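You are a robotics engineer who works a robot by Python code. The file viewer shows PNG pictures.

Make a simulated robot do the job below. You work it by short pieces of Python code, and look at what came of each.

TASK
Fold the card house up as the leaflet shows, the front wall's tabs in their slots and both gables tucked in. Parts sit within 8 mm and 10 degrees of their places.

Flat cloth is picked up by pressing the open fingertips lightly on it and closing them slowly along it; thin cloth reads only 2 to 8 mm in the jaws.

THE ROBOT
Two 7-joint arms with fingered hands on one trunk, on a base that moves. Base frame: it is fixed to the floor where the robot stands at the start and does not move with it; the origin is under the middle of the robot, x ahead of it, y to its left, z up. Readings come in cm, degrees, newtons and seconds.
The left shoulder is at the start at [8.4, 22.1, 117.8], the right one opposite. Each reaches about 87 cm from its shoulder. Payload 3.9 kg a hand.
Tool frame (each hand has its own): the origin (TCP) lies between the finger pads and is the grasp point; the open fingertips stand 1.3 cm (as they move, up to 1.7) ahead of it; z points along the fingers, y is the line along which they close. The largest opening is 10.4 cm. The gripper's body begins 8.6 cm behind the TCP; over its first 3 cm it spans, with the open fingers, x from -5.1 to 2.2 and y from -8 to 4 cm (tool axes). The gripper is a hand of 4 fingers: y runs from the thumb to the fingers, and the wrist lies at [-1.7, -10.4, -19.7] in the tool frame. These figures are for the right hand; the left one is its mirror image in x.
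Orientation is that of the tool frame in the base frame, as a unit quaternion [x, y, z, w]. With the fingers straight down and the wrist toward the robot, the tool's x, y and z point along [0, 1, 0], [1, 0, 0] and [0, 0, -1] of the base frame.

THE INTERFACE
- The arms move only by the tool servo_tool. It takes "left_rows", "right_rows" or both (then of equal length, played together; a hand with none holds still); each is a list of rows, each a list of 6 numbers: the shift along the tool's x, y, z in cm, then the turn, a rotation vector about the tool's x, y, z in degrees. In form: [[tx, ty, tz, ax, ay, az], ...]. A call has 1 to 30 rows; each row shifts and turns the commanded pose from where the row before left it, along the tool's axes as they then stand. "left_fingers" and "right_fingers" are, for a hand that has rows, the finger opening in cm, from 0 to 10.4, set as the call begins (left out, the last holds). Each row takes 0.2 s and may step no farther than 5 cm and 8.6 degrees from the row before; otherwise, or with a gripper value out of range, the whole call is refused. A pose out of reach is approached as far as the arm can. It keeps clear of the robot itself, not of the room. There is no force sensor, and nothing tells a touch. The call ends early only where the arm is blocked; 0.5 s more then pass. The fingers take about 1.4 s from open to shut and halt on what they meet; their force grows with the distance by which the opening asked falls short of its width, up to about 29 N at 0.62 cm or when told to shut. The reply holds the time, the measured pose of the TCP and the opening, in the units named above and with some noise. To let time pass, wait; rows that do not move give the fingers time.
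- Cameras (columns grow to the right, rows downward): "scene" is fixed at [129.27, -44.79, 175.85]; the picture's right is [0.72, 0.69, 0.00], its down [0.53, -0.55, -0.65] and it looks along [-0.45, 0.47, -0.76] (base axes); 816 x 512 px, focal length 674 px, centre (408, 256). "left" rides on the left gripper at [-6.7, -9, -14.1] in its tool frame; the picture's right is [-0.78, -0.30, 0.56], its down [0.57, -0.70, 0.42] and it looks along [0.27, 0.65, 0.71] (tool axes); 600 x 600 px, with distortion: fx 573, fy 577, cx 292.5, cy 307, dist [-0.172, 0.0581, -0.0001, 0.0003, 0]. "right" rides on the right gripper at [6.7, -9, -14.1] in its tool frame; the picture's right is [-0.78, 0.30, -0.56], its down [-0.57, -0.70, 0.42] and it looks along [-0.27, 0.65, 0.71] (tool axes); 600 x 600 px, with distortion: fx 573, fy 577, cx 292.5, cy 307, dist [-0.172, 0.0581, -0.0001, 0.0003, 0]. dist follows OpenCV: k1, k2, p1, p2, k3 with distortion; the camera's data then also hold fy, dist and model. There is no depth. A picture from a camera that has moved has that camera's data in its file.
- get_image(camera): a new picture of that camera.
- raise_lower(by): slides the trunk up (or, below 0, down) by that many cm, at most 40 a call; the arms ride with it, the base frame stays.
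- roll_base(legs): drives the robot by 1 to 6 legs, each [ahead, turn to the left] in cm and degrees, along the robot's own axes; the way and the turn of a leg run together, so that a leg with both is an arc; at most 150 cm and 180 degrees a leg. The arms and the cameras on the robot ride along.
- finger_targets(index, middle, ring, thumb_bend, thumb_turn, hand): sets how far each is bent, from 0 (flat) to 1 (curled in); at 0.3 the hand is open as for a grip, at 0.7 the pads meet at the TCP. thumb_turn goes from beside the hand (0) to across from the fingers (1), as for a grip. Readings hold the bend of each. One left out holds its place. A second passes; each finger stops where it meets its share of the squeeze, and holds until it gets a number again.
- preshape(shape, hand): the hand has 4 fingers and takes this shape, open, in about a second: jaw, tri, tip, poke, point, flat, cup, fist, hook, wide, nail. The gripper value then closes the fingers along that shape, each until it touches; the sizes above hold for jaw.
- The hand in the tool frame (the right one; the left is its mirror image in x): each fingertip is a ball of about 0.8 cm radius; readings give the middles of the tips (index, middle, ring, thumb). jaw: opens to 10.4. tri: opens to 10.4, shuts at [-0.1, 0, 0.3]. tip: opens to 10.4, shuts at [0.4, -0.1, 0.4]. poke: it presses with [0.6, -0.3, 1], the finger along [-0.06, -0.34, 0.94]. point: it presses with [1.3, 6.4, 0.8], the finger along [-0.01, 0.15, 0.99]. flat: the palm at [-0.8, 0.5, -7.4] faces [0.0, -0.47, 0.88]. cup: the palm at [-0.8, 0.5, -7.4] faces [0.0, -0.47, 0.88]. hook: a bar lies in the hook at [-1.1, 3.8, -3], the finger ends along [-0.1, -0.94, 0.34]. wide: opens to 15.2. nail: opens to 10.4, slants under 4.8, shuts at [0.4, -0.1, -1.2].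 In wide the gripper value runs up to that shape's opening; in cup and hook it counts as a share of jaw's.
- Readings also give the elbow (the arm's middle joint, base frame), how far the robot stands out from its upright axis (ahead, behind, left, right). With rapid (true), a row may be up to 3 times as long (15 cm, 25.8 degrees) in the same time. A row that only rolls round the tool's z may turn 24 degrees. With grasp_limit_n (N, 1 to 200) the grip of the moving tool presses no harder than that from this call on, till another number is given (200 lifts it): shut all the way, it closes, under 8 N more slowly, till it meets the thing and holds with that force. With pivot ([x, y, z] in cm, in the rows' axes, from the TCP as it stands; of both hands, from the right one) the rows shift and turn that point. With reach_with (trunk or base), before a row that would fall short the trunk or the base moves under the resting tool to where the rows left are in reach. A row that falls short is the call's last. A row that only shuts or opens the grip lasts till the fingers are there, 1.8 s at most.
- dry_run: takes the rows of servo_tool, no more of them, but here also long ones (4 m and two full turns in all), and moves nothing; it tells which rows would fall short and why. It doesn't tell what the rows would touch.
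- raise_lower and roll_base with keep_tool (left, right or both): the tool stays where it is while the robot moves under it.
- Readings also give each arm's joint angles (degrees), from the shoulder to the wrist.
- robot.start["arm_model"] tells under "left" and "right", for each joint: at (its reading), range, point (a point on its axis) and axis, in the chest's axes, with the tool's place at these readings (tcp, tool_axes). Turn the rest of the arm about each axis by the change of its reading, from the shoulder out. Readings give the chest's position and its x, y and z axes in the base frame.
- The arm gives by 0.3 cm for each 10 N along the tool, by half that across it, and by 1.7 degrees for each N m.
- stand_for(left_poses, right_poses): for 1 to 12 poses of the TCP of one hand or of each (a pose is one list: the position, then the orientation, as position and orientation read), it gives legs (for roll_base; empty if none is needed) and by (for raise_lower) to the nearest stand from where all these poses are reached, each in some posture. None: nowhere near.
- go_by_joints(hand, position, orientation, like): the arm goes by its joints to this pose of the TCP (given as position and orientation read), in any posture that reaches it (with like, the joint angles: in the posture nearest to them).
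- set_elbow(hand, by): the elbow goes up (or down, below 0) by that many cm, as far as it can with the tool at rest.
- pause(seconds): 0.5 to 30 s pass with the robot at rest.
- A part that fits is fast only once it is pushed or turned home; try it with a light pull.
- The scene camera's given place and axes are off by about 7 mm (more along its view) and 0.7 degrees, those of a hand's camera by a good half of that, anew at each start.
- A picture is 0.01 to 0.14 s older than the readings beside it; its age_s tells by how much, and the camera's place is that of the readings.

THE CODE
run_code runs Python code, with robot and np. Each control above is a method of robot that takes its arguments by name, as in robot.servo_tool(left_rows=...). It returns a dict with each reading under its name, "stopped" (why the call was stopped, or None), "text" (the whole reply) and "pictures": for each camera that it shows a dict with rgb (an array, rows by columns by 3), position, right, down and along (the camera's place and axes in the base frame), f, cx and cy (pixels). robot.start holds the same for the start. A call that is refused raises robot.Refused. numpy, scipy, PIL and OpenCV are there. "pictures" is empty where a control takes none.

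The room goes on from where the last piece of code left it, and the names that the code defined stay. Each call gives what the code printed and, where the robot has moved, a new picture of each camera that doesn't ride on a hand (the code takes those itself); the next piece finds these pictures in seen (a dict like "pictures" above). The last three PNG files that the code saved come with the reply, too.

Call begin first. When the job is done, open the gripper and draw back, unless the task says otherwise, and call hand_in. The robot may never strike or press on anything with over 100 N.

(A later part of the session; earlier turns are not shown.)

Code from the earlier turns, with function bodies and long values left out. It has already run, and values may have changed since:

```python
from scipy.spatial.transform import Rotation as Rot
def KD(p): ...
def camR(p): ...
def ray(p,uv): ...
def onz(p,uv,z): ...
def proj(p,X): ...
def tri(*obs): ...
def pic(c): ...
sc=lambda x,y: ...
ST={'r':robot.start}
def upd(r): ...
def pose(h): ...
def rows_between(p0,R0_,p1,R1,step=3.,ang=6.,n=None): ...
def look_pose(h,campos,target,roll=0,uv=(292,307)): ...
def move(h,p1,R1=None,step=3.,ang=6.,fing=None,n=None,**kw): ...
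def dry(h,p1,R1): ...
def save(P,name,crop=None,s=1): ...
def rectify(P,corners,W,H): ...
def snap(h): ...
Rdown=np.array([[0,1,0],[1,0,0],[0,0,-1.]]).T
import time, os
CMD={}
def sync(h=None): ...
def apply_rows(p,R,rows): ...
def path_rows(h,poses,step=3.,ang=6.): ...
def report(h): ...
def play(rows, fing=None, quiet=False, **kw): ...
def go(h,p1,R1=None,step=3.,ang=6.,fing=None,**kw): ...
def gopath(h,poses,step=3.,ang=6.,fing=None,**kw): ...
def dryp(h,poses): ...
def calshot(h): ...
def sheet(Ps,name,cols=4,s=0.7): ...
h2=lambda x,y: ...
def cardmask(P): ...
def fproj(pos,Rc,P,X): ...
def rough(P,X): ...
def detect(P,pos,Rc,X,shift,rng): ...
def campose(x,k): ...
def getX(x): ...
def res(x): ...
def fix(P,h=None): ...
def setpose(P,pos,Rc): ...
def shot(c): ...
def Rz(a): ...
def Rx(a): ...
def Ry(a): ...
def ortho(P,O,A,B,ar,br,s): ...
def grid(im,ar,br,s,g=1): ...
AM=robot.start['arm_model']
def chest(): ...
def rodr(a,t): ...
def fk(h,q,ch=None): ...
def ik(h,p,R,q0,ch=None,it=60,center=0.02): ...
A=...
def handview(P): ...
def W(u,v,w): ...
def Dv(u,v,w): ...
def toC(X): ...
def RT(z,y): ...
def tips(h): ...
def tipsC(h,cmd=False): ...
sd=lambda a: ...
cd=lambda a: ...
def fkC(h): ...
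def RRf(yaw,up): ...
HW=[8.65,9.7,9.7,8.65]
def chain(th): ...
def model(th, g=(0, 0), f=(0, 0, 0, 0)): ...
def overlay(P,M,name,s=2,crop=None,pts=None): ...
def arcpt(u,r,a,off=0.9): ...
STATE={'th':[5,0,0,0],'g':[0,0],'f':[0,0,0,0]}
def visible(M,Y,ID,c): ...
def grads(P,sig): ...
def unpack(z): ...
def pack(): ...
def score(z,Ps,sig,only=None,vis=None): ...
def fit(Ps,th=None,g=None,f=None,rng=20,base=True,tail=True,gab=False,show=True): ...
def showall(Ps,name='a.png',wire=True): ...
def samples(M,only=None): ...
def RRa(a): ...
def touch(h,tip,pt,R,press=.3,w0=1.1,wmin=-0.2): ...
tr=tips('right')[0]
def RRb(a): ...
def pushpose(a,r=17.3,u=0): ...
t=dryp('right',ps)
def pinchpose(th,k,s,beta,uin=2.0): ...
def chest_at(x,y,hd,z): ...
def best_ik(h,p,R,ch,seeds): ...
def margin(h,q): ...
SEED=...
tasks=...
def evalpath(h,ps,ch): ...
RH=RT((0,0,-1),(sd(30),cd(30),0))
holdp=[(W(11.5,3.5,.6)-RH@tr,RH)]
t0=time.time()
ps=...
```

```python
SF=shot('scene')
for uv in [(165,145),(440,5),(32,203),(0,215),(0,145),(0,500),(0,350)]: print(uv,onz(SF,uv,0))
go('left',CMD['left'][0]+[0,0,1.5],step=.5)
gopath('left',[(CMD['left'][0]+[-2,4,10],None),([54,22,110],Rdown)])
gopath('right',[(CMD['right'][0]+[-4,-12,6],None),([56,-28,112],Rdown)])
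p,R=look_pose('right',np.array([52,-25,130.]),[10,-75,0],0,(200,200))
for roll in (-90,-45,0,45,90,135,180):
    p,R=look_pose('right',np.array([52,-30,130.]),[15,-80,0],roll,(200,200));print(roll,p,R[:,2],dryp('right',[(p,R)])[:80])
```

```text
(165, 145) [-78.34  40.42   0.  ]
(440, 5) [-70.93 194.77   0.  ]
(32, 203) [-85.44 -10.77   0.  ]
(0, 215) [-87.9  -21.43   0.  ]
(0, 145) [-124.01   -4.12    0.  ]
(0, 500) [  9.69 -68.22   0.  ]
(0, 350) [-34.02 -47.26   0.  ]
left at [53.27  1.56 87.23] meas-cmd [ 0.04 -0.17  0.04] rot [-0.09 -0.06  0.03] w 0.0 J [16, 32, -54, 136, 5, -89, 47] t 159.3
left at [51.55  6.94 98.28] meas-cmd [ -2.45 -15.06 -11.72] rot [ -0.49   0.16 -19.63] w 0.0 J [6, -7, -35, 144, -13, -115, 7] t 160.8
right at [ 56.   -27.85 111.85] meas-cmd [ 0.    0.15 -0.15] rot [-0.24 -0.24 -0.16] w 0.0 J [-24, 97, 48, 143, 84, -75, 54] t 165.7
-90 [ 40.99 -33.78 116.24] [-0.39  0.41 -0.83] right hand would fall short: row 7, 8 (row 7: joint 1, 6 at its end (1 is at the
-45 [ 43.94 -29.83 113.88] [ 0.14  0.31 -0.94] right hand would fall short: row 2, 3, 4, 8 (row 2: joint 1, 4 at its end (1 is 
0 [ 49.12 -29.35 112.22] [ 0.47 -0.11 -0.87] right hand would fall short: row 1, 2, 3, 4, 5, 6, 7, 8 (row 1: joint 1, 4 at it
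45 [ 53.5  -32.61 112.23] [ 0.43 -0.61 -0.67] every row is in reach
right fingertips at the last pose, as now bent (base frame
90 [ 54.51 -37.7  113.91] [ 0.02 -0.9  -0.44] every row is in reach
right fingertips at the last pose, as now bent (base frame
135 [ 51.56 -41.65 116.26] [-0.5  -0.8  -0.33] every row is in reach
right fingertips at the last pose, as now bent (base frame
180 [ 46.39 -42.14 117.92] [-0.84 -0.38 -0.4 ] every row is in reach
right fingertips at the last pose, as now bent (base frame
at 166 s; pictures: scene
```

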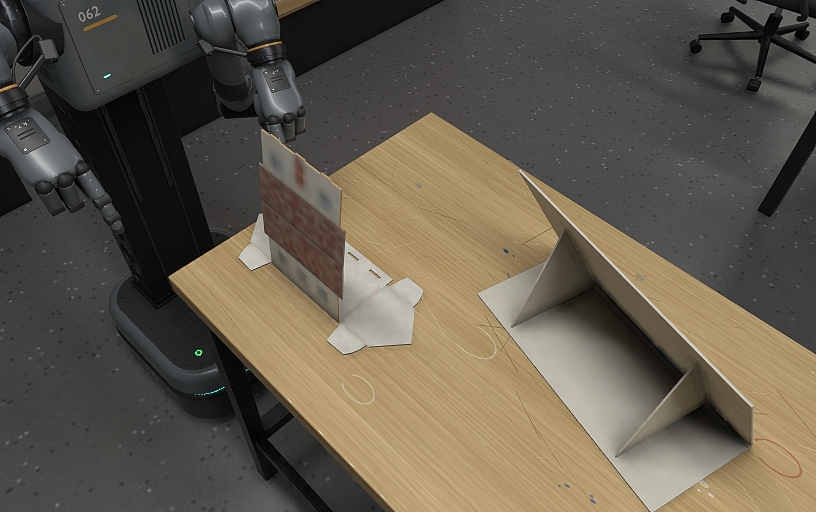

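```python
print(ST['r']['text'][-300:])
def play(rows,fing=None,quiet=False,tol=1.5,**kw):
    n=max(len(v) for v in rows.values())
    rows={h:v+[[0.]*6]*(n-len(v)) for h,v in rows.items()}
    for i in range(0,n,30):
        a={h+'_rows':v[i:i+30] for h,v in rows.items()}
        if fing and i==0: a.update({h+'_fingers':f for h,f in fing.items()})
        r=upd(robot.servo_tool(**a,**kw))
        for h,v in rows.items(): CMD[h]=apply_rows(*CMD[h],v[i:i+30])
        extra=[l for l in r['text'].split('\n') if l.split(':')[0] not in r]+[(k,r[k]) for k in r if k not in KEYS]
        if extra: print('TEXT',extra)
        bad=[h for h in rows if np.linalg.norm(pose(h)[0]-CMD[h][0])>tol or np.degrees(Rot.from_matrix(pose(h)[1].T@CMD[h][1]).magnitude())>5]
        if r['stopped'] or bad:
            for h in rows: report(h);sync(h)
            raise RuntimeError('short/stopped %s %s'%(r['stopped'],bad))
    if not quiet:
        for h in rows: report(h)
    return True
KEYS=set(ST['r'].keys())
def safe(h,ps,**kw):
    t=dryp(h,ps)
    if not t.startswith('every'): raise RuntimeError(t[:400])
    return gopath(h,ps,**kw)
r=upd(robot.raise_lower(by=20));sync();report('left');report('right')
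r=upd(robot.set_elbow(hand='left',by=18));sync('left');report('left');print(r['left_elbow'])
safe('left',[([56,22,130],Rdown)])
p,R=look_pose('right',np.array([52,-30,150.]),[15,-80,0],45,(200,200));safe('right',[(p,R)]);A=shot('right');save(A,'a.png',s=1.5)
```

```text
ts allow a turn about the tool's z of: [120.0, -180.0]
trunk travel left (down, up): [-62.5, 31.5]
robot x, y, heading: [11.69, -0.08, 0.1]
stands out: [51.3, 23.5, 28.4, 58.2]
chest position: [11.83, -0.02, 117.37]
chest axes: [[1.0, 0.0017, -0.0001], [-0.0017, 1.0, 0.0003], [0.0001, -0.0003, 1.0]]
left at [ 51.56   7.08 103.09] meas-cmd [0. 0. 0.] rot [0. 0. 0.] w 0.0 J [6, -9, -35, 143, -15, -116, 6] t 167.0
right at [ 55.88 -27.93 116.69] meas-cmd [0. 0. 0.] rot [0. 0. 0.] w 0.0 J [-25, 98, 50, 142, 86, -76, 54] t 167.0
left at [ 51.57   7.28 103.1 ] meas-cmd [0. 0. 0.] rot [0. 0. 0.] w 0.0 J [6, -9, -35, 143, -15, -116, 5] t 168.2
[24.12, 16.36, 93.37]
Traceback (most recent call last):
  File "code34", line 27, in <module>
    safe('left',[([56,22,130],Rdown)])
    ~~~~^^^^^^^^^^^^^^^^^^^^^^^^^^^^^^
  File "code34", line 23, in safe
    if not t.startswith('every'): raise RuntimeError(t[:400])
                                  ^^^^^^^^^^^^^^^^^^^^^^^^^^^
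RuntimeError: left hand would fall short: row 1, 2, 3, 4, 5, 6, 7, 8 (row 1: the arm would meet the robot's body; short by 3.9 cm and 2.0 degrees; another posture of the arm reaches the last pose; with reach_with the robot looks for a place from which the rows are in reach)
left fingertips at the last pose, as now bent (base frame): [[62.3, 20.6, 129.9], [55.3, 23.1, 135.5], [55.0, 25.0, 136.1], [59.0, 20.1, 13
at 168 s; pictures: scene
```

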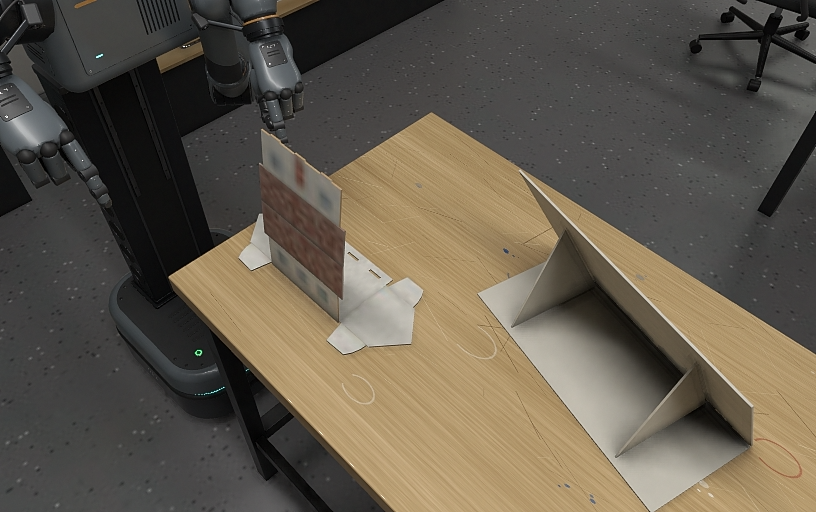

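```python
print(ST['r']['stopped']);print(ST['r']['text'])
p0,R0_=CMD['left']
for d in ([0,0,-4],[4,0,-3],[5,5,-3],[6,0,0],[0,6,-3],[0,8,0],[-3,0,-5]):
    print(d,dryp('left',[(p0+d,R0_)])[:130].replace('\n',' '))
for ax in ('x','y','z'):
  for a in (-15,15): print(ax,a,dryp('left',[(p0,Rot.from_euler(ax,a,degrees=True).as_matrix()@R0_)])[:130].replace('\n',' '))
```

```text
stopped (right hand): the arm was blocked; the commanded pose is now the measured one
t: 168.2
left_position: [51.57, 7.28, 103.1]
left_orientation: [0.817, 0.577, 0.0, 0.0]
left_grip_width: 0.0
left_shape: point
left_bend: [0.29, 1.0, 1.0, 1.0, 0.87]
left_fingertips: [[-1.32, 6.3, 0.0], [1.11, -0.69, -5.54], [3.01, -1.07, -6.19], [-1.82, 3.03, -2.65]]
left_joint angles: [6.3, -8.6, -34.7, 143.4, -14.9, -116.2, 5.4]
left_elbow: [24.12, 16.36, 93.37]
left hand out of reach, approached as far as the arm can: row 1
right_position: [55.89, -27.96, 116.68]
right_orientation: [0.708, 0.706, 0.001, 0.002]
right_grip_width: 0.0
right_shape: point
right_bend: [0.29, 1.0, 1.0, 0.99, 0.87]
right_fingertips: [[1.33, 6.33, 0.09], [-1.12, -0.77, -5.59], [-2.95, -1.01, -6.06], [1.9, 2.97, -2.63]]
right_joint angles: [-24.6, 97.6, 49.6, 142.2, 86.2, -75.8, 53.8]
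right_elbow: [18.73, -50.99, 127.21]
trunk travel left (down, up): [-66.5, 27.5]
robot x, y, heading: [11.69, -0.08, 0.1]
stands out: [51.3, 23.5, 28.7, 58.1]
chest position: [11.95, 0.01, 121.32]
chest axes: [[1.0, 0.0016, -0.0001], [-0.0016, 1.0, 0.0001], [0.0001, -0.0001, 1.0]]
stopped (right hand): the arm was blocked; the commanded pose is now the measured one
[0, 0, -4] every row is in reach left fingertips at the last pose, as now bent (base frame): [[57.0, 3.9, 99.1], [51.2, 8.5, 104.7], [51.6, 1
[4, 0, -3] left hand would fall short: row 1 (row 1: the arm would meet the robot's body; short by 0.6 cm and 0.0 degrees; another posture of
[5, 5, -3] left hand would fall short: row 1, 2 (row 1: the arm would meet the robot's body; short by 1.0 cm and 0.0 degrees; another posture
[6, 0, 0] left hand would fall short: row 1, 2, 3, 4, 5, 6, 7, 8 (row 1: the arm would meet the robot's body; short by 0.8 cm and 0.0 degree
[0, 6, -3] left hand would fall short: row 1, 2, 3, 4, 5, 6, 7, 8 (row 1: the arm would meet the robot's body; short by 0.8 cm and 0.0 degree
[0, 8, 0] left hand would fall short: row 1, 2, 3, 4, 5, 6, 7, 8 (row 1: the arm would meet the robot's body; short by 1.0 cm and 0.0 degree
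[-3, 0, -5] left hand would fall short: row 2, 3, 4, 5, 6, 7, 8 (row 2: the arm would meet the robot's body; short by 0.6 cm and 0.0 degrees; 
x -15 every row is in reach left fingertips at the last pose, as now bent (base frame): [[57.0, 4.0, 103.9], [51.2, 9.9, 108.1], [51.6, 
x 15 every row is in reach left fingertips at the last pose, as now bent (base frame): [[57.0, 4.0, 102.2], [51.2, 7.0, 108.8], [51.6, 
y -15 every row is in reach left fingertips at the last pose, as now bent (base frame): [[56.8, 3.9, 104.5], [49.8, 8.5, 108.4], [50.0, 
y 15 every row is in reach left fingertips at the last pose, as now bent (base frame): [[56.8, 3.9, 101.6], [52.7, 8.5, 108.5], [53.2, 
z -15 every row is in reach left fingertips at the last pose, as now bent (base frame): [[56.0, 2.6, 103.1], [51.6, 8.5, 108.7], [52.4, 
z 15 every row is in reach left fingertips at the last pose, as now bent (base frame): [[57.7, 5.4, 103.1], [50.9, 8.4, 108.7], [50.8,
at 168 s; pictures: scene
```

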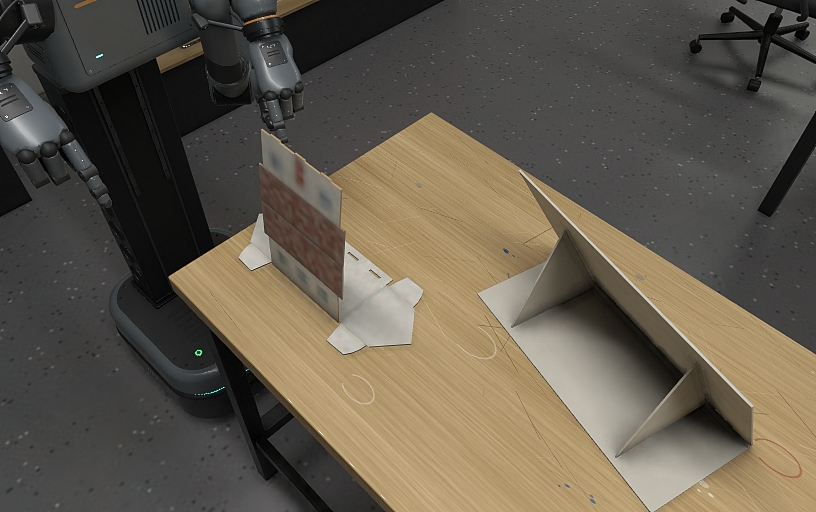

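```python
sync();p0,R0_=CMD['left']
safe('left',[(p0+[0,3,-2],Ry(-25)@R0_)],step=1,ang=4)
print(ST['r']['left_elbow'])
r=upd(robot.set_elbow(hand='left',by=12));print(r['stopped']);sync('left');report('left');print(r['left_elbow'])
```

```text
Traceback (most recent call last):
  File "code36", line 3, in <module>
    safe('left',[(p0+[0,3,-2],Ry(-25)@R0_)],step=1,ang=4)
    ~~~~^^^^^^^^^^^^^^^^^^^^^^^^^^^^^^^^^^^^^^^^^^^^^^^^^
  File "code34", line 23, in safe
    if not t.startswith('every'): raise RuntimeError(t[:400])
                                  ^^^^^^^^^^^^^^^^^^^^^^^^^^^
RuntimeError: left hand would fall short: row 1, 2, 3, 4, 5, 6, 7, 8 (row 1: the arm would meet the robot's body; short by 0.3 cm and 2.0 degrees; the last pose is in reach with the trunk moved by 10.0 cm; with reach_with the robot looks for a place from which the rows are in reach)
left fingertips at the last pose, as now bent (base frame): [[56.5, 6.9, 103.4], [48.9, 11.5, 106.0], [49.0, 13.4, 106.7], [52.4,
at 168 s; pictures: scene
```

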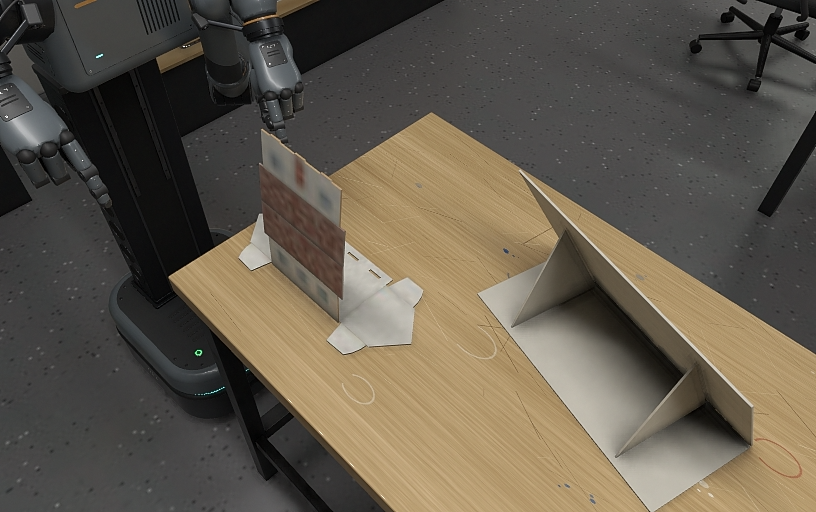

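```python
def goj(h,q,check=True):
    p,R,_,_=fk(h,q)
    r=upd(robot.go_by_joints(hand=h,position=list(map(float,p)),orientation=list(map(float,Rot.from_matrix(R).as_quat())),like=list(map(float,q))))
    CMD[h]=(p,R);print(r['stopped']);report(h)
    if r['stopped']: sync()
def showj(h,q1,n=5):
    q0=np.array(ST['r'][h+'_joint angles'])
    for t in np.linspace(0,1,n):
        p,R,P,_=fk(h,q0+t*(np.array(q1)-q0));print('tip',p+R@tips(h)[0],'wrist',P[5],'elbow',P[3])
q1=[22,25,-30,130,5,-100,10];showj('left',q1)
goj('left',q1)
```

```text
tip [ 57.05   3.88 103.16] wrist [ 42.26  12.34 122.79] elbow [24.34 16.21 93.4 ]
tip [ 59.88   4.34 102.11] wrist [ 44.35  11.52 121.69] elbow [26.52 20.33 93.28]
tip [ 62.9    5.55 101.26] wrist [ 46.66  11.42 120.7 ] elbow [28.75 24.44 93.95]
tip [ 66.14   7.56 100.85] wrist [ 49.17  12.06 120.02] elbow [30.91 28.45 95.39]
tip [ 69.53  10.39 101.11] wrist [ 51.82  13.46 119.89] elbow [32.85 32.28 97.57]
None
left at [ 64.42  14.3  101.4 ] meas-cmd [ 0.05  0.08 -0.04] rot [-0.1   0.29 -0.36] w 0.0 J [25, 34, -33, 131, 12, -98, 18] t 170.0
at 170 s; pictures: scene
```

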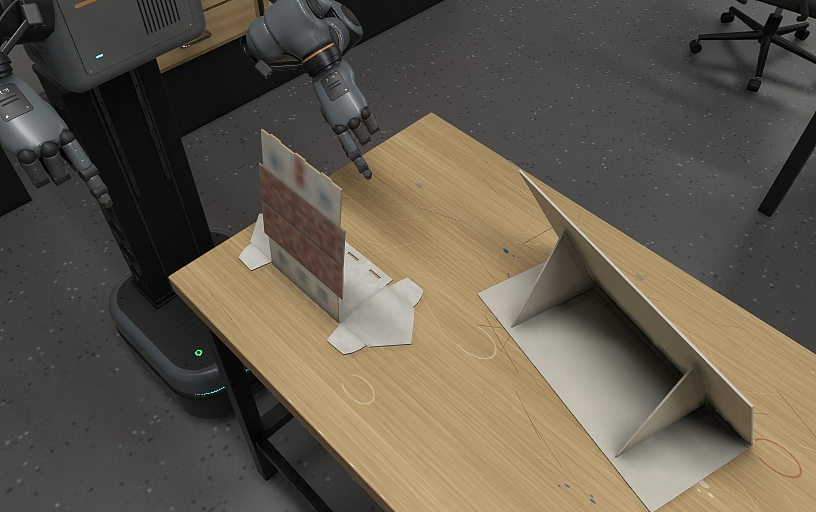

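```python
r=upd(robot.set_elbow(hand='left',by=10));print(r['stopped'],r['left_elbow']);report('left')
r=upd(robot.raise_lower(by=18));print(r['stopped'],r['chest position']);sync();report('left');report('right')
p,R=look_pose('right',np.array([54,-32,150.]),[15,-80,0],45,(200,200));safe('right',[(p,R)]);A=shot('right');save(A,'a.png',s=1.5)
for X in ([22,-42,0],[0,-70,0],[50,-70,0],[-10,-30,0]): print(X,proj(A,X)*1.5)
```

```text
None [36.42, 43.63, 110.92]
left at [ 64.38  14.3  101.37] meas-cmd [ 0.01  0.08 -0.07] rot [ 0.17  0.03 -0.22] w 0.0 J [39, 58, -48, 135, 27, -88, 39] t 171.1
None [12.02, -0.03, 139.24]
left at [ 64.33  14.18 119.19] meas-cmd [0. 0. 0.] rot [0. 0. 0.] w 0.0 J [39, 58, -48, 135, 27, -88, 39] t 173.9
right at [ 56.03 -27.88 134.59] meas-cmd [0. 0. 0.] rot [0. 0. 0.] w 0.0 J [-25, 98, 50, 142, 86, -76, 54] t 173.9
right at [ 55.99 -34.06 132.29] meas-cmd [-0.01 -0.15  0.1 ] rot [0.01 0.17 0.23] w 0.0 J [-33, 136, 48, 122, 118, -96, -102] t 179.7
[22, -42, 0] [[509.61 357.35]]
[0, -70, 0] [[371.32 228.67]]
[50, -70, 0] [[337.34 498.16]]
[-10, -30, 0] [[592.56 191.53]]
at 180 s; pictures: scene, a.png
```

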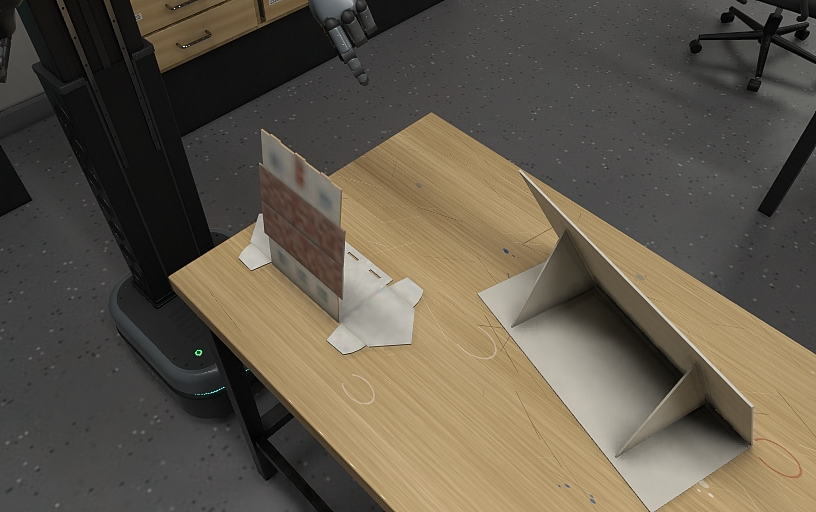

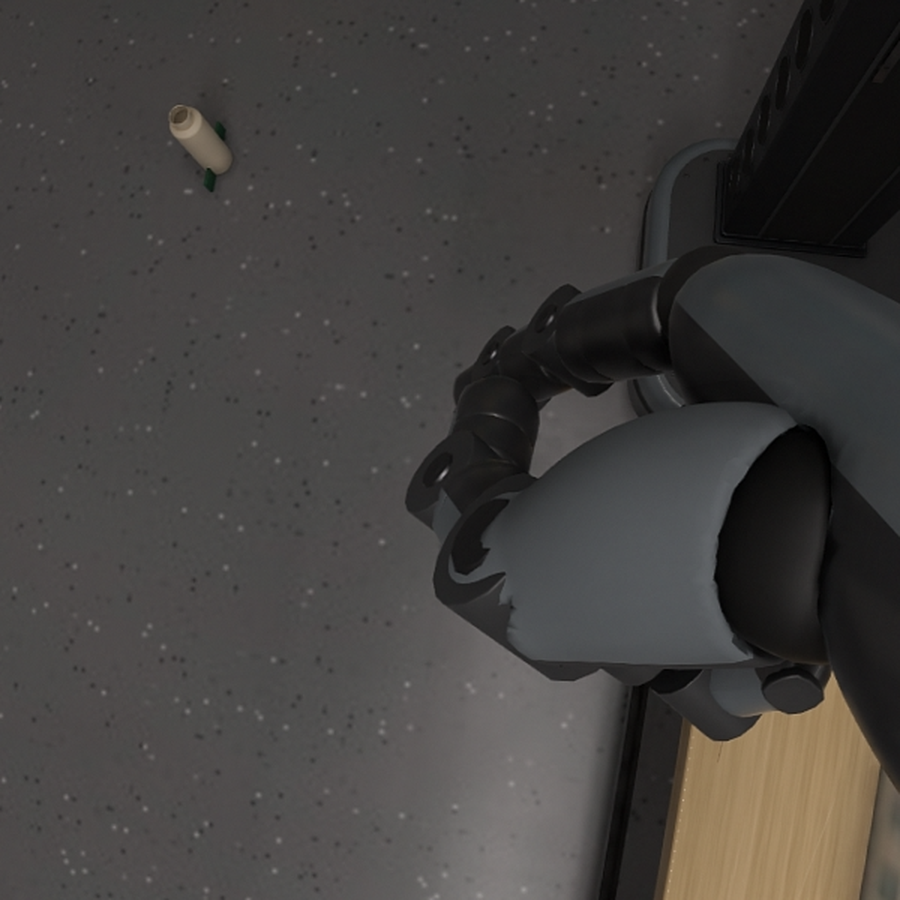

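```python
print('bottle',onz(A,(218/1.5,165/1.5),0))
showj('right',[48,60,-25,122,60,-98,55],3)
goj('right',[48,60,-25,122,60,-98,55])
safe('left',[([60,20,130],Rdown)])
print(ST['r']['stands out'])
r=upd(robot.roll_base(legs=[[0,104],[-43,0],[0,-62]]));sync();print(r['stopped'],r['robot x, y, heading'],r['chest position']);report('left');report('right')
```

```text
bottle [ -11.46 -102.42    0.  ]
tip [ 50.48 -34.3  128.86] wrist [ 56.69 -22.43 151.24] elbow [ 28.24 -41.97 158.26]
tip [ 58.86 -40.78 127.96] wrist [ 54.43 -38.19 153.53] elbow [ 22.83 -50.76 144.14]
tip [ 74.77 -17.84 130.34] wrist [ 59.59 -21.66 151.2 ] elbow [ 38.86 -43.75 133.24]
None
right at [ 68.46 -19.25 130.8 ] meas-cmd [-0.01 -0.06 -0.07] rot [0.01 0.05 0.06] w 0.0 J [49, 62, -27, 122, 61, -96, 56] t 183.1
TEXT [("left joints allow a turn about the tool's z of", [230.0, -140.0])]
left at [ 59.83  20.13 130.14] meas-cmd [-0.17  0.13  0.14] rot [-0.08 -0.08 -0.16] w 0.0 J [32, 61, -12, 142, 55, -104, 58] t 184.8
[63.8, 23.5, 53.3, 51.9]
None [22.01, -41.36, 42.9] [22.07, -41.25, 139.27]
left at [ 43.9    5.93 130.23] meas-cmd [0. 0. 0.] rot [0. 0. 0.] w 0.0 J [32, 61, -13, 142, 55, -104, 58] t 195.1
right at [ 76.65 -16.97 130.88] meas-cmd [0. 0. 0.] rot [0. 0. 0.] w 0.0 J [49, 62, -27, 122, 62, -96, 56] t 195.1
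at 195 s; pictures: scene
```

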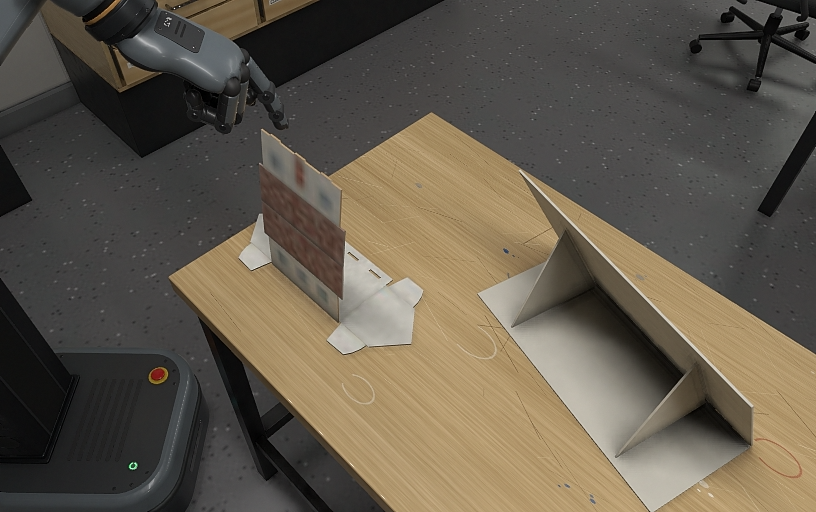

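```python
KEYS|={"left joints allow a turn about the tool's z of","right joints allow a turn about the tool's z of"}
RH=RT((-sd(12),0,-cd(12)),(0,1,0))
safe('right',[(W(16,-9,42)-RH@tr,RH)])
r=upd(robot.raise_lower(by=-12));sync();print(r['stopped'],r['chest position'])
safe('right',[(W(15,-6,18)-RH@tr,RH)])
A=shot('right');B=shot('left');S=shot('scene')
fit([S],rng=0,show=False);showall([S,A],'a.png');showall([B],'b.png')
```

```text
right at [ 87.22 -21.27 127.04] meas-cmd [-0.04 -0.01  0.02] rot [ 0.04 -0.07  0.2 ] w 0.0 J [45, 60, -14, 88, 93, -88, -16] t 197.2
None [22.25, -41.4, 127.33]
right at [ 86.46 -18.07 103.12] meas-cmd [0.15 0.17 0.1 ] rot [-0.19 -0.06  0.23] w 0.0 J [38, 52, -20, 86, 86, -77, -20] t 200.8
FIT O [69.96 -5.54 85.3 ] yaw -1.4 th [93.1  1.9  2.   2.5] cum [93.1 95.  97.  99.5] g [0. 0.] f [0. 0. 0. 0.] tip [ 3.01 27.93] score 160
at 201 s; pictures: scene, a.png, b.png
```

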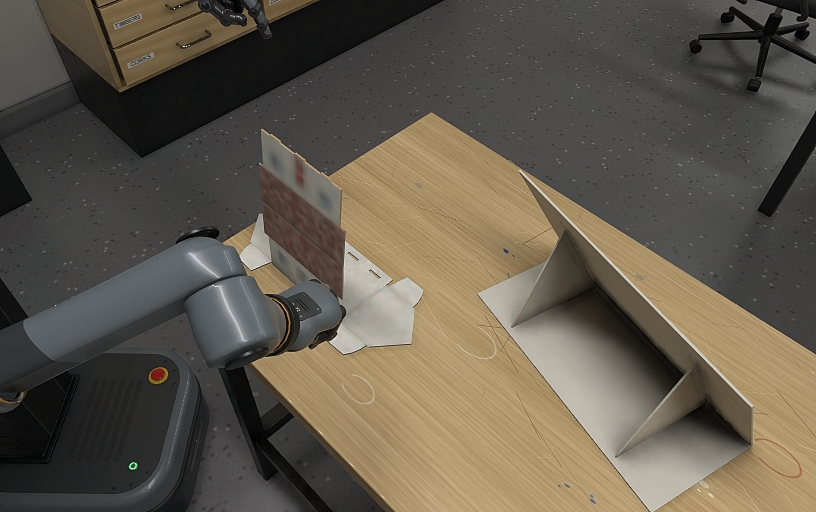

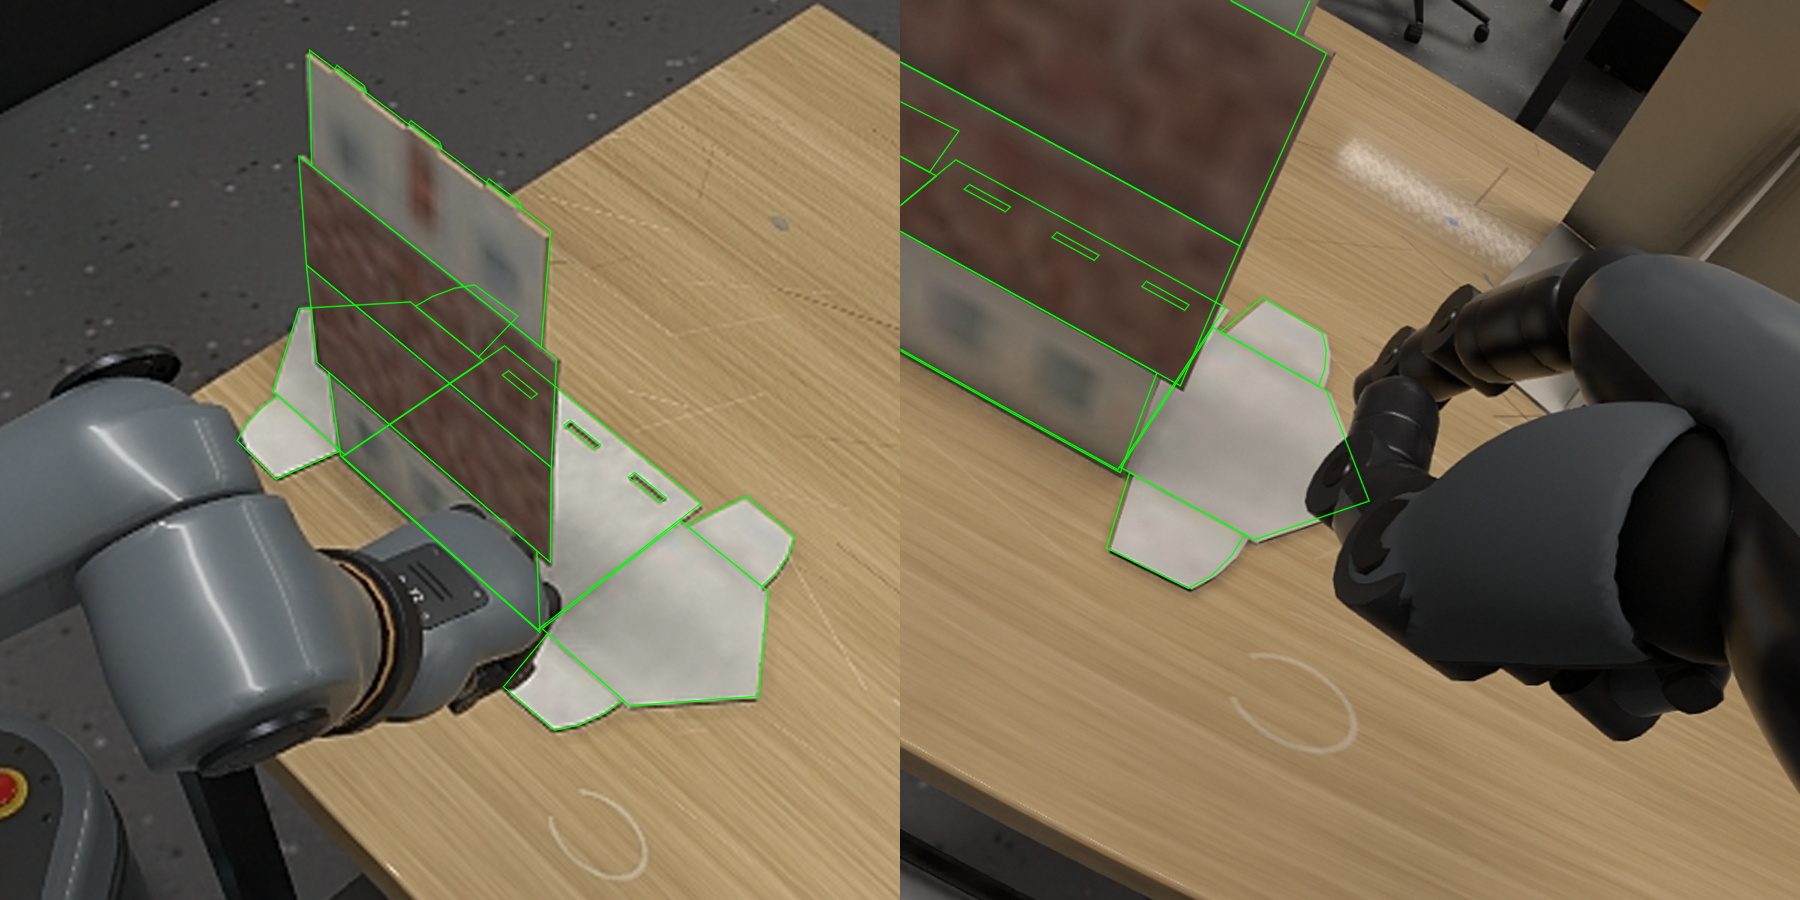

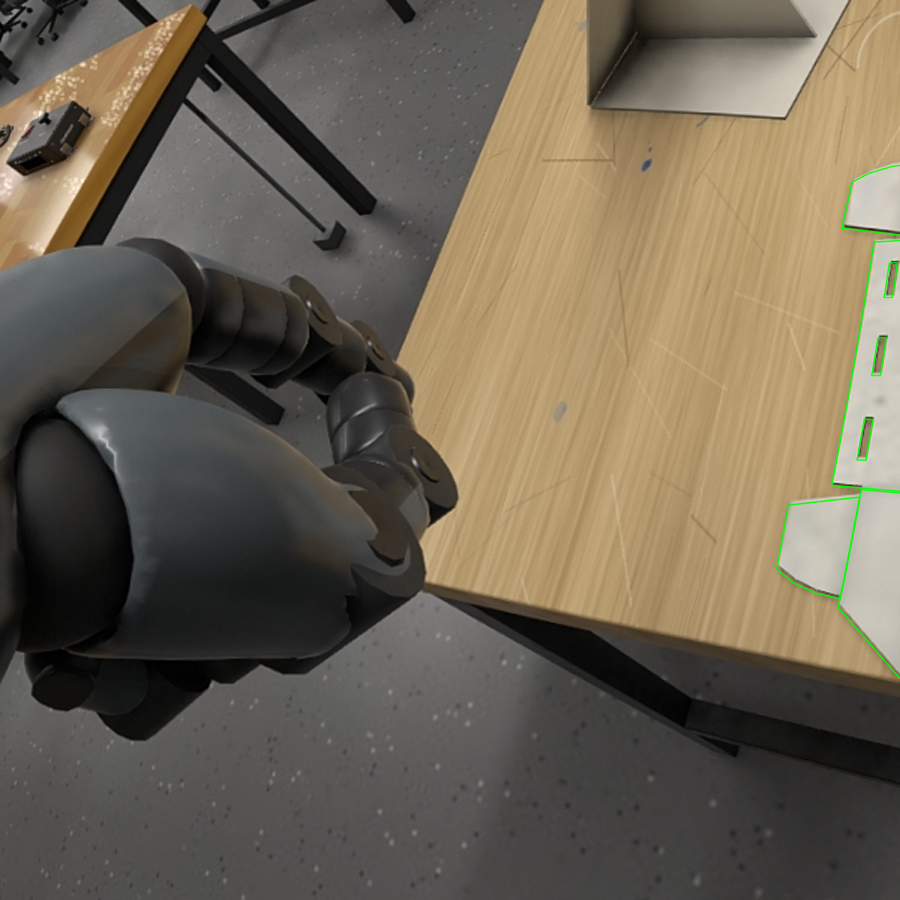

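```python
fit([S,A,B],rng=0,show=False)
tr=tips('right')[0]
safe('right',[(W(13,2.5,6)-RH@tr,RH),(W(13,2.5,1.4)-RH@tr,RH)],step=2)
def touch(h,tip,pt,R,press=.3,w0=1.0,wmin=-0.2,k=0):
    out=[]
    for w in np.arange(w0,wmin,-.15):
        go(h,W(pt[0],pt[1],w)-R@tip,R,quiet=True);m=tipsC(h)[k][2];out.append('%.2f:%.2f'%(w,m))
        if m-w>press: break
    print(out,tips(h)[k])
touch('right',tr,(13,2.5),RH,press=.35)
ch=chest()
for beta in (-35,-20,0):
    ps=[pinchpose((90,t,0,0),1,4.8,beta) for t in (5,30,60,95)]
    print('beta',beta)
    seen_=[]
    for m,q in best_ik('left',*ps[0],ch,SEED):
        if any(abs(q-s).max()<25 for s in seen_): continue
        seen_.append(q);out=[]
        for p,R in ps:
            q,e=ik('left',p,R,q,ch,it=30);out.append(q.round().astype(int).tolist() if e<.1 else None)
        print('  ',out,'elbow',fk('left',q)[2][3])
```

```text
FIT O [70.13 -5.55 85.3 ] yaw -1.4 th [92.7  2.4  2.   2.7] cum [92.7 95.  97.  99.6] g [0. 0.] f [0. 0. 0. 0.] tip [ 2.98 27.92] score 284
right at [84.19 -9.51 86.56] meas-cmd [-0.22  0.21  0.05] rot [-0.19  0.06  0.23] w 0.0 J [43, 32, -31, 60, 77, -62, -32] t 203.4
['1.00:1.05', '0.85:0.91', '0.70:0.66', '0.55:0.52', '0.40:0.46', '0.25:0.47', '0.10:0.53'] [1.33 6.33 0.09]
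beta -35
   [[-3, 4, -42, 110, -37, -58, 116], [2, 5, -32, 114, -6, -69, 113], [9, 9, -20, 109, 30, -76, 117], [15, 15, -13, 92, 68, -77, 121]] elbow [ 15.86  -8.28 101.05]
   [[-4, 5, -25, 120, 162, 59, -86], None, None, None] elbow [ 41.44 -14.82 121.25]
beta -20
   [[-14, -2, -37, 105, -53, -34, 129], [-7, 0, -33, 112, -18, -50, 121], [-1, 2, -22, 112, 16, -63, 124], [6, 6, -12, 102, 50, -72, 132]] elbow [ 14.9  -14.44  99.05]
   [[3, 24, -36, 120, 154, 52, -49], None, None, None] elbow [ 29.47 -17.74 103.97]
beta 0
   [[-1, 21, -41, 114, 121, 40, -14], [7, 30, -40, 116, 154, 46, -8], None, None] elbow [ 24.28   7.87 130.73]
   [[-16, -3, -24, 94, -124, -13, -149], [-23, -21, -10, 104, -155, 18, -115], [-9, 1, -12, 107, -162, 43, -58], [4, 20, -18, 96, -129, 47, -33]] elbow [  9.53 -10.   100.29]
at 208 s; pictures: scene
```

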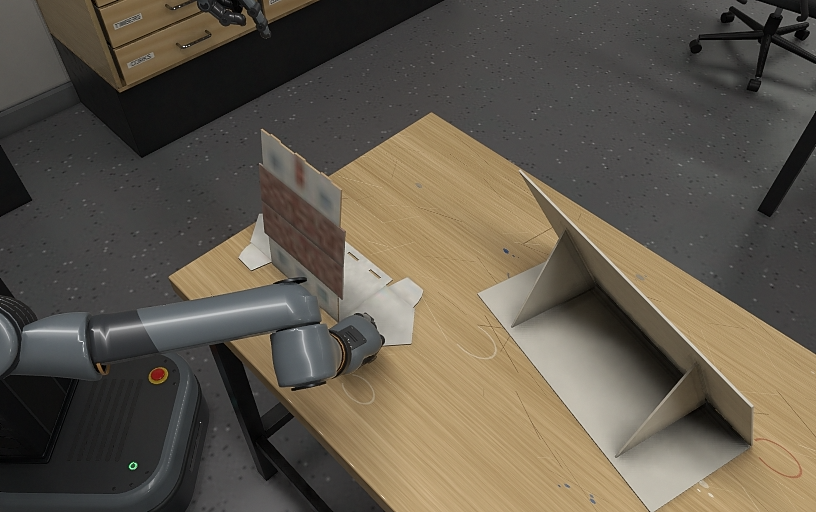

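```python
def ikfix(h,p,R,q0,j2,ch=None,it=40):
    q=np.array(q0,float);q[1]=j2;rg=np.array(AM[h]['range']);idx=[0,2,3,4,5,6]
    for k in range(it):
        pc,Rc,P,A=fk(h,q,ch);e=np.r_[p-pc,20*Rot.from_matrix(R@Rc.T).as_rotvec()]
        if np.linalg.norm(e)<.01: break
        J=np.r_[np.cross(A,pc-P).T,20*A.T][:,idx];dq=np.degrees(J.T@np.linalg.solve(J@J.T+.5*np.eye(6),e));dq*=min(1,15/max(1e-9,abs(dq).max()))
        q[idx]+=dq;q=np.clip(q,rg[:,0],rg[:,1])
    return q,np.linalg.norm(e)
for beta in (-35,-20):
  ps=[pinchpose((90,t,0,0),1,4.8,beta) for t in (5,30,60,95)]
  for j2 in (15,25,35):
    q=[10,10,-45,110,-30,-60,110];out=[]
    for p,R in ps:
        q,e=ikfix('left',p,R,q,j2,ch);out.append(q.round().astype(int).tolist() if e<.1 else None)
    print(beta,j2,out)
print(ST['r']['left_joint angles'],CMD['left'][0])
```

```text
-35 15 [[4, 15, -48, 111, -33, -64, 127], [7, 15, -37, 115, -2, -68, 123], [10, 15, -24, 110, 33, -72, 122], [15, 15, -13, 92, 68, -76, 121]]
-35 25 [[13, 25, -55, 112, -28, -68, 138], [12, 25, -43, 116, 2, -67, 134], [13, 25, -30, 111, 38, -66, 130], [18, 25, -22, 93, 78, -68, 124]]
-35 35 [[25, 35, -66, 114, -22, -72, 151], [19, 35, -51, 117, 5, -65, 145], [18, 35, -38, 112, 42, -59, 138], [22, 35, -32, 93, 87, -58, 125]]
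-20 15 [[-3, 15, -46, 106, -50, -45, 147], [0, 15, -40, 112, -17, -51, 139], [3, 15, -29, 113, 19, -59, 136], [7, 15, -18, 103, 56, -65, 137]]
-20 25 [[6, 25, -54, 107, -47, -53, 157], [6, 25, -46, 113, -17, -52, 152], [7, 25, -35, 113, 21, -54, 147], [10, 25, -25, 103, 62, -57, 142]]
-20 35 [[18, 35, -65, 108, -41, -61, 169], [14, 35, -54, 113, -16, -53, 165], [12, 35, -43, 114, 21, -49, 158], [15, 35, -34, 104, 68, -47, 147]]
[31.8, 61.1, -12.7, 142.3, 54.9, -103.8, 58.3] [ 43.83   6.   118.11]
at 208 s; pictures: none, as the robot has not moved
```

```python
upd(robot.preshape(shape='jaw',hand='left'));play({'left':[[0]*6]},{'left':4.5},quiet=True)
th0=list(STATE['th']);print(th0)
pp,Rp=pinchpose(th0,1,4.8,-35,3.2);pre=pp-Rp[:,2]*12
q,e=ikfix('left',pre,Rp,[10,22,-50,112,-30,-66,133],28);print(q,e,pre)
showj('left',q,6)
```

```text
[np.float64(92.65573795218472), np.float64(2.3814960044971656), np.float64(1.9571822987041685), np.float64(2.6518858126608222)]
[ -2.    28.   -45.46 134.56 -26.5  -72.35 122.18] 0.0011745789961637044 [ 53.6   -3.78 103.98]
tip [ 46.63   7.4  117.78] wrist [ 34.88   0.16 137.8 ] elbow [  6.84   7.12 117.69]
tip [ 49.6    8.05 113.42] wrist [ 36.16   0.14 132.07] elbow [  6.94   5.01 113.27]
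tip [ 51.71   7.62 109.47] wrist [ 36.86  -1.34 126.51] elbow [  6.67   2.06 109.2 ]
tip [ 53.12   5.97 106.37] wrist [ 37.04  -4.15 121.54] elbow [  6.14  -1.66 105.67]
tip [ 54.01   3.13 104.52] wrist [ 36.8   -8.1  117.53] elbow [  5.46  -6.02 102.85]
tip [ 54.54  -0.73 104.24] wrist [ 36.3  -12.89 114.76] elbow [  4.77 -10.87 100.84]
at 211 s; pictures: scene
```

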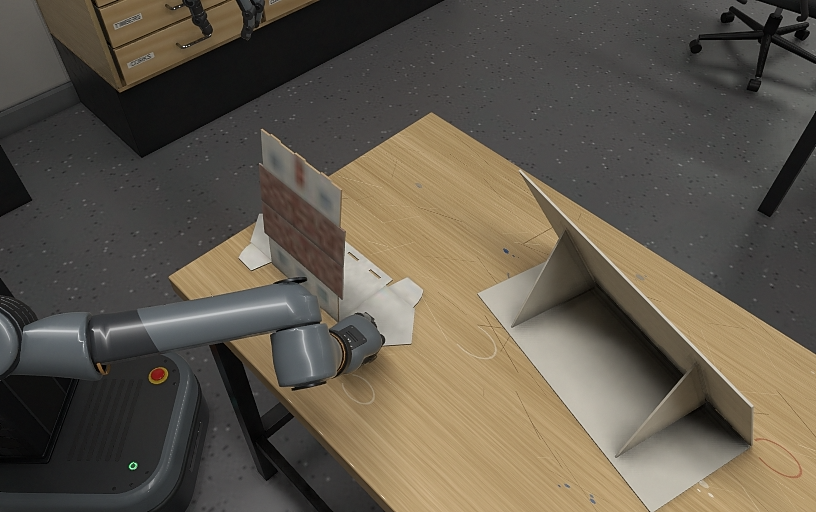

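```python
goj('left',q);report('right')
go('left',pre,Rp)
def look(cams=('scene','left','right'),**kw):
    global LAST
    LAST=[shot(c) for c in cams];kw.setdefault('rng',0);fit(LAST,show=False,**kw);showall(LAST[:2],'a.png')
    if len(LAST)>2: showall(LAST[2:],'b.png')
look()
print(dryp('left',[(pp,Rp)]+[pinchpose((92,t,0,0),1,4.8,-35,3.2) for t in (20,40,60,80,95)]))
```

```text
None
left at [ 53.59  -3.74 103.98] meas-cmd [-0.01  0.04 -0.  ] rot [-0.02 -0.29  0.21] w 4.48 J [6, 39, -50, 136, -23, -76, 134] t 213.5
right at [84.33 -9.52 85.59] meas-cmd [-0.08  0.2   0.38] rot [0.73 0.05 0.13] w 9.57 J [43, 32, -31, 58, 78, -61, -35] t 213.5
left at [ 53.59  -3.75 103.96] meas-cmd [-0.01  0.03 -0.02] rot [ 0.08 -0.13  0.25] w 4.48 J [6, 39, -50, 136, -23, -76, 134] t 213.7
FIT O [70.11 -5.52 85.3 ] yaw -1.7 th [92.1  4.6  0.4  0.4] cum [92.1 96.6 97.1 97.5] g [0. 0.] f [0. 0. 0. 0.] tip [ 2.86 27.94] score 255
every row is in reach
left fingertips at the last pose, as now bent (base frame): [[64.4, 0.1, 88.5], [63.1, -1.6, 88.7], [61.6, -3.1, 88.8], [63.7, 0.1, 94.7]]
at 214 s; pictures: scene, a.png, b.png
```

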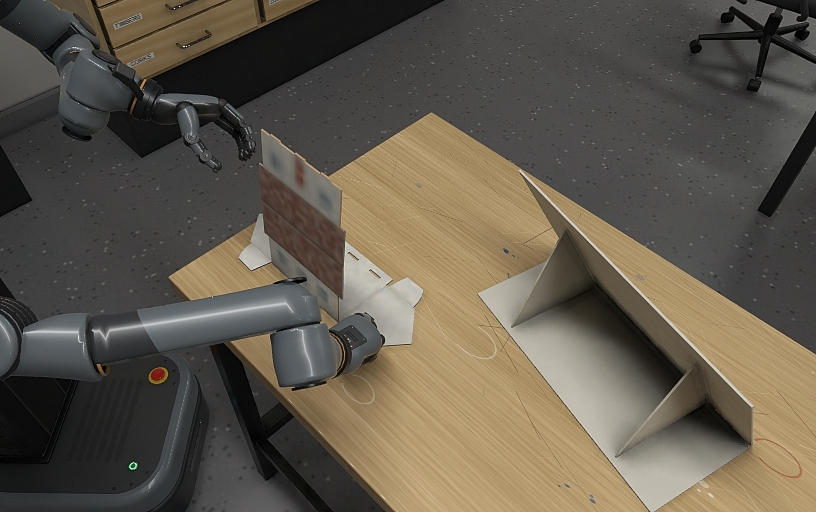

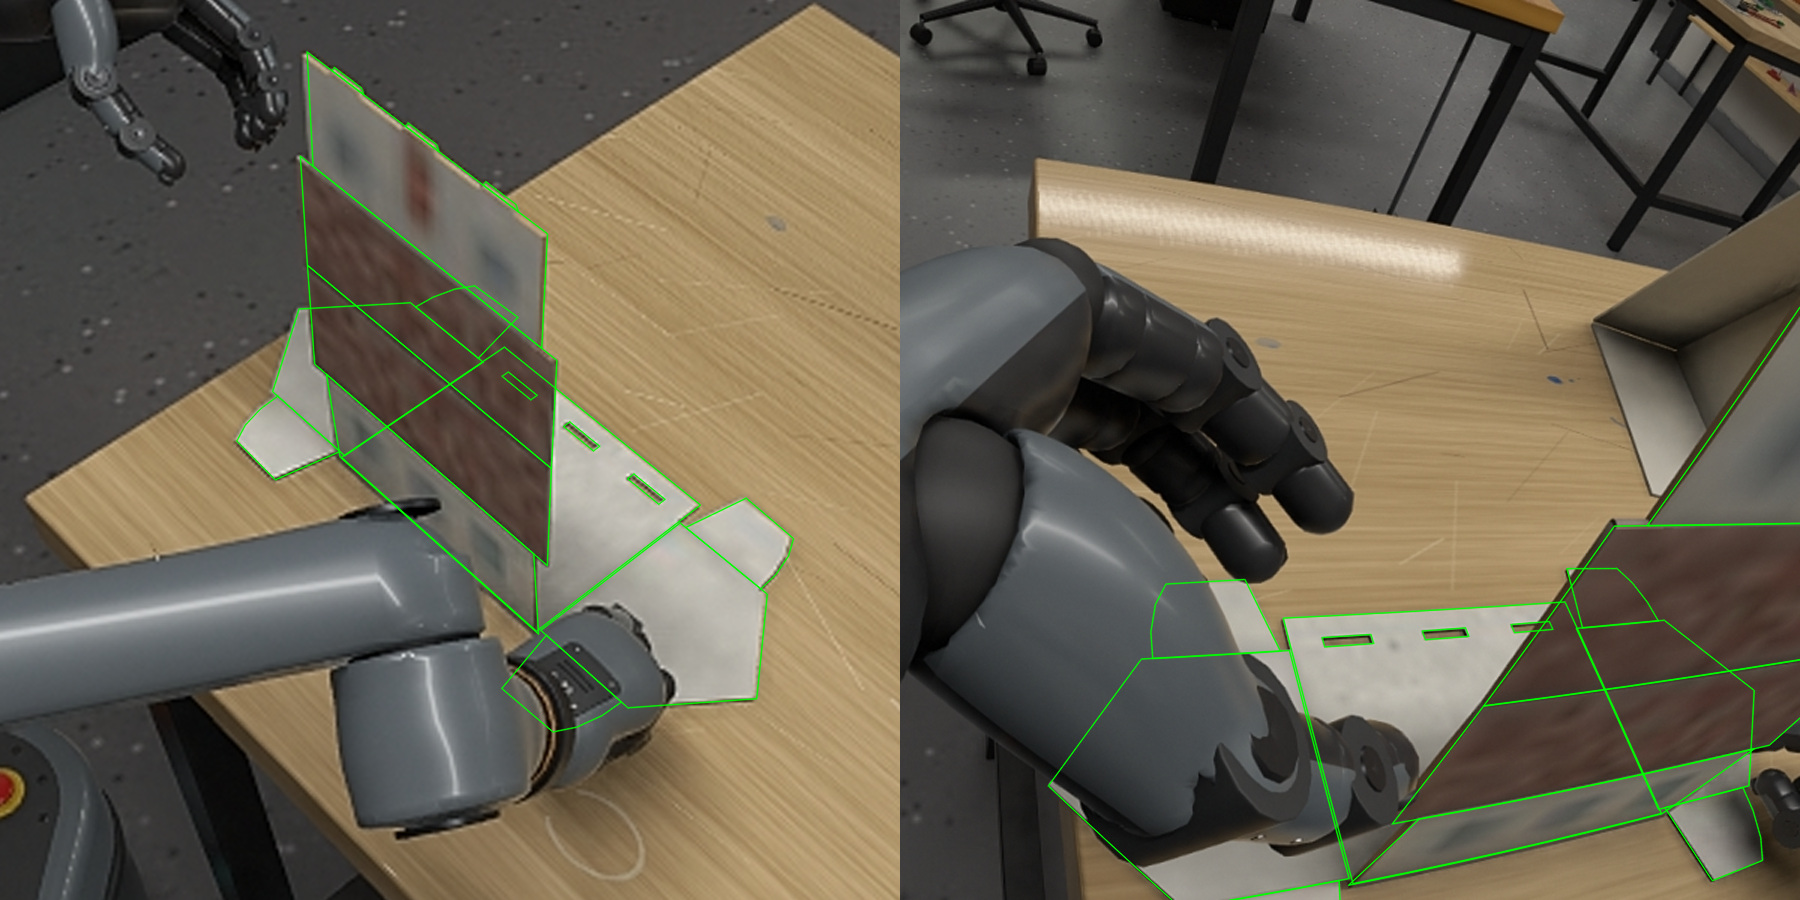

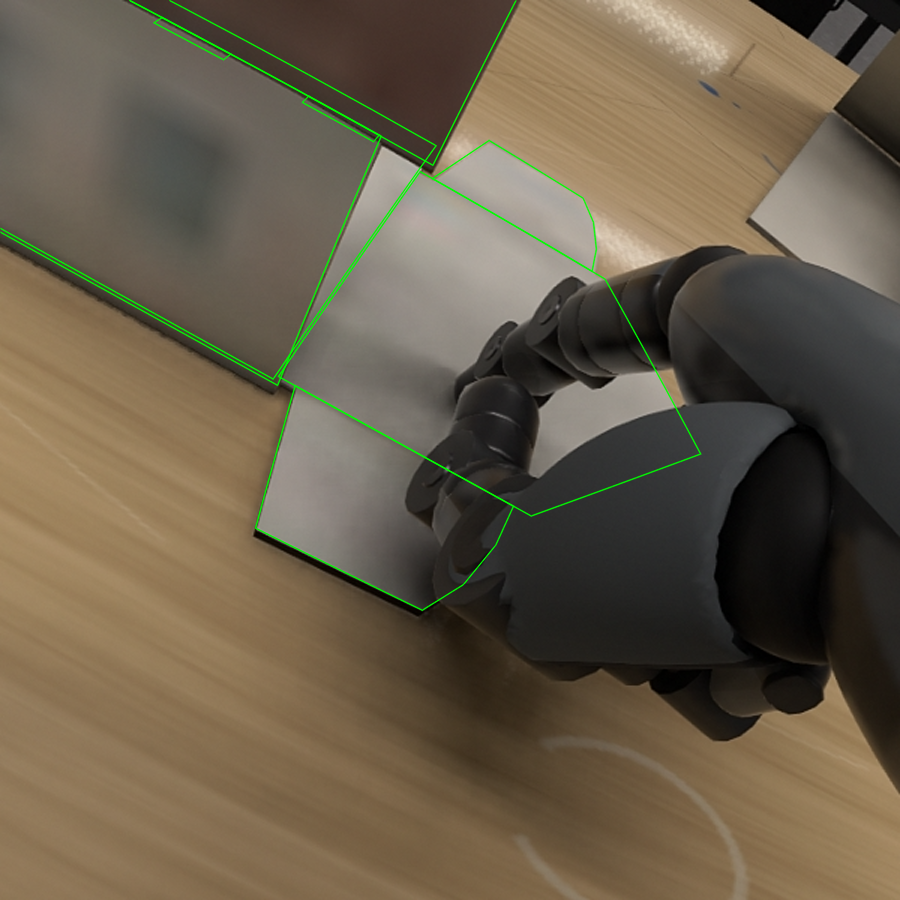

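```python
th0=list(STATE['th']);pp,Rp=pinchpose(th0,1,4.8,-35,3.2)
go('left',pp,Rp,step=1.5)
play({'left':[[0]*6]},{'left':0},grasp_limit_n=12)
upd(robot.pause(seconds=1));print(tips('left'),ST['r']['left_bend'],ST['r']['left_grip_width'])
look()
```

```text
left at [63.5  -4.54 97.16] meas-cmd [ 0.11 -0.05  0.05] rot [0.11 0.03 0.06] w 4.48 J [16, 26, -56, 111, -24, -69, 139] t 215.8
left at [63.49 -4.53 97.14] meas-cmd [ 0.1  -0.04  0.03] rot [0.26 0.03 0.01] w 0.0 J [16, 26, -56, 111, -24, -69, 139] t 218.1
[[-0.7   0.57  0.31]
 [ 1.15  0.65  0.39]
 [ 3.02  0.54  0.01]
 [ 0.01 -0.88  0.27]] [0.71, 0.7, 0.71, 0.69, 1.0] 0.0
FIT O [70.05 -5.58 85.3 ] yaw -1.1 th [91.5  5.2  1.6 -1.5] cum [91.5 96.7 98.2 96.7] g [0. 0.] f [0. 0. 0. 0.] tip [ 2.85 27.94] score 195
at 219 s; pictures: scene, a.png, b.png
```

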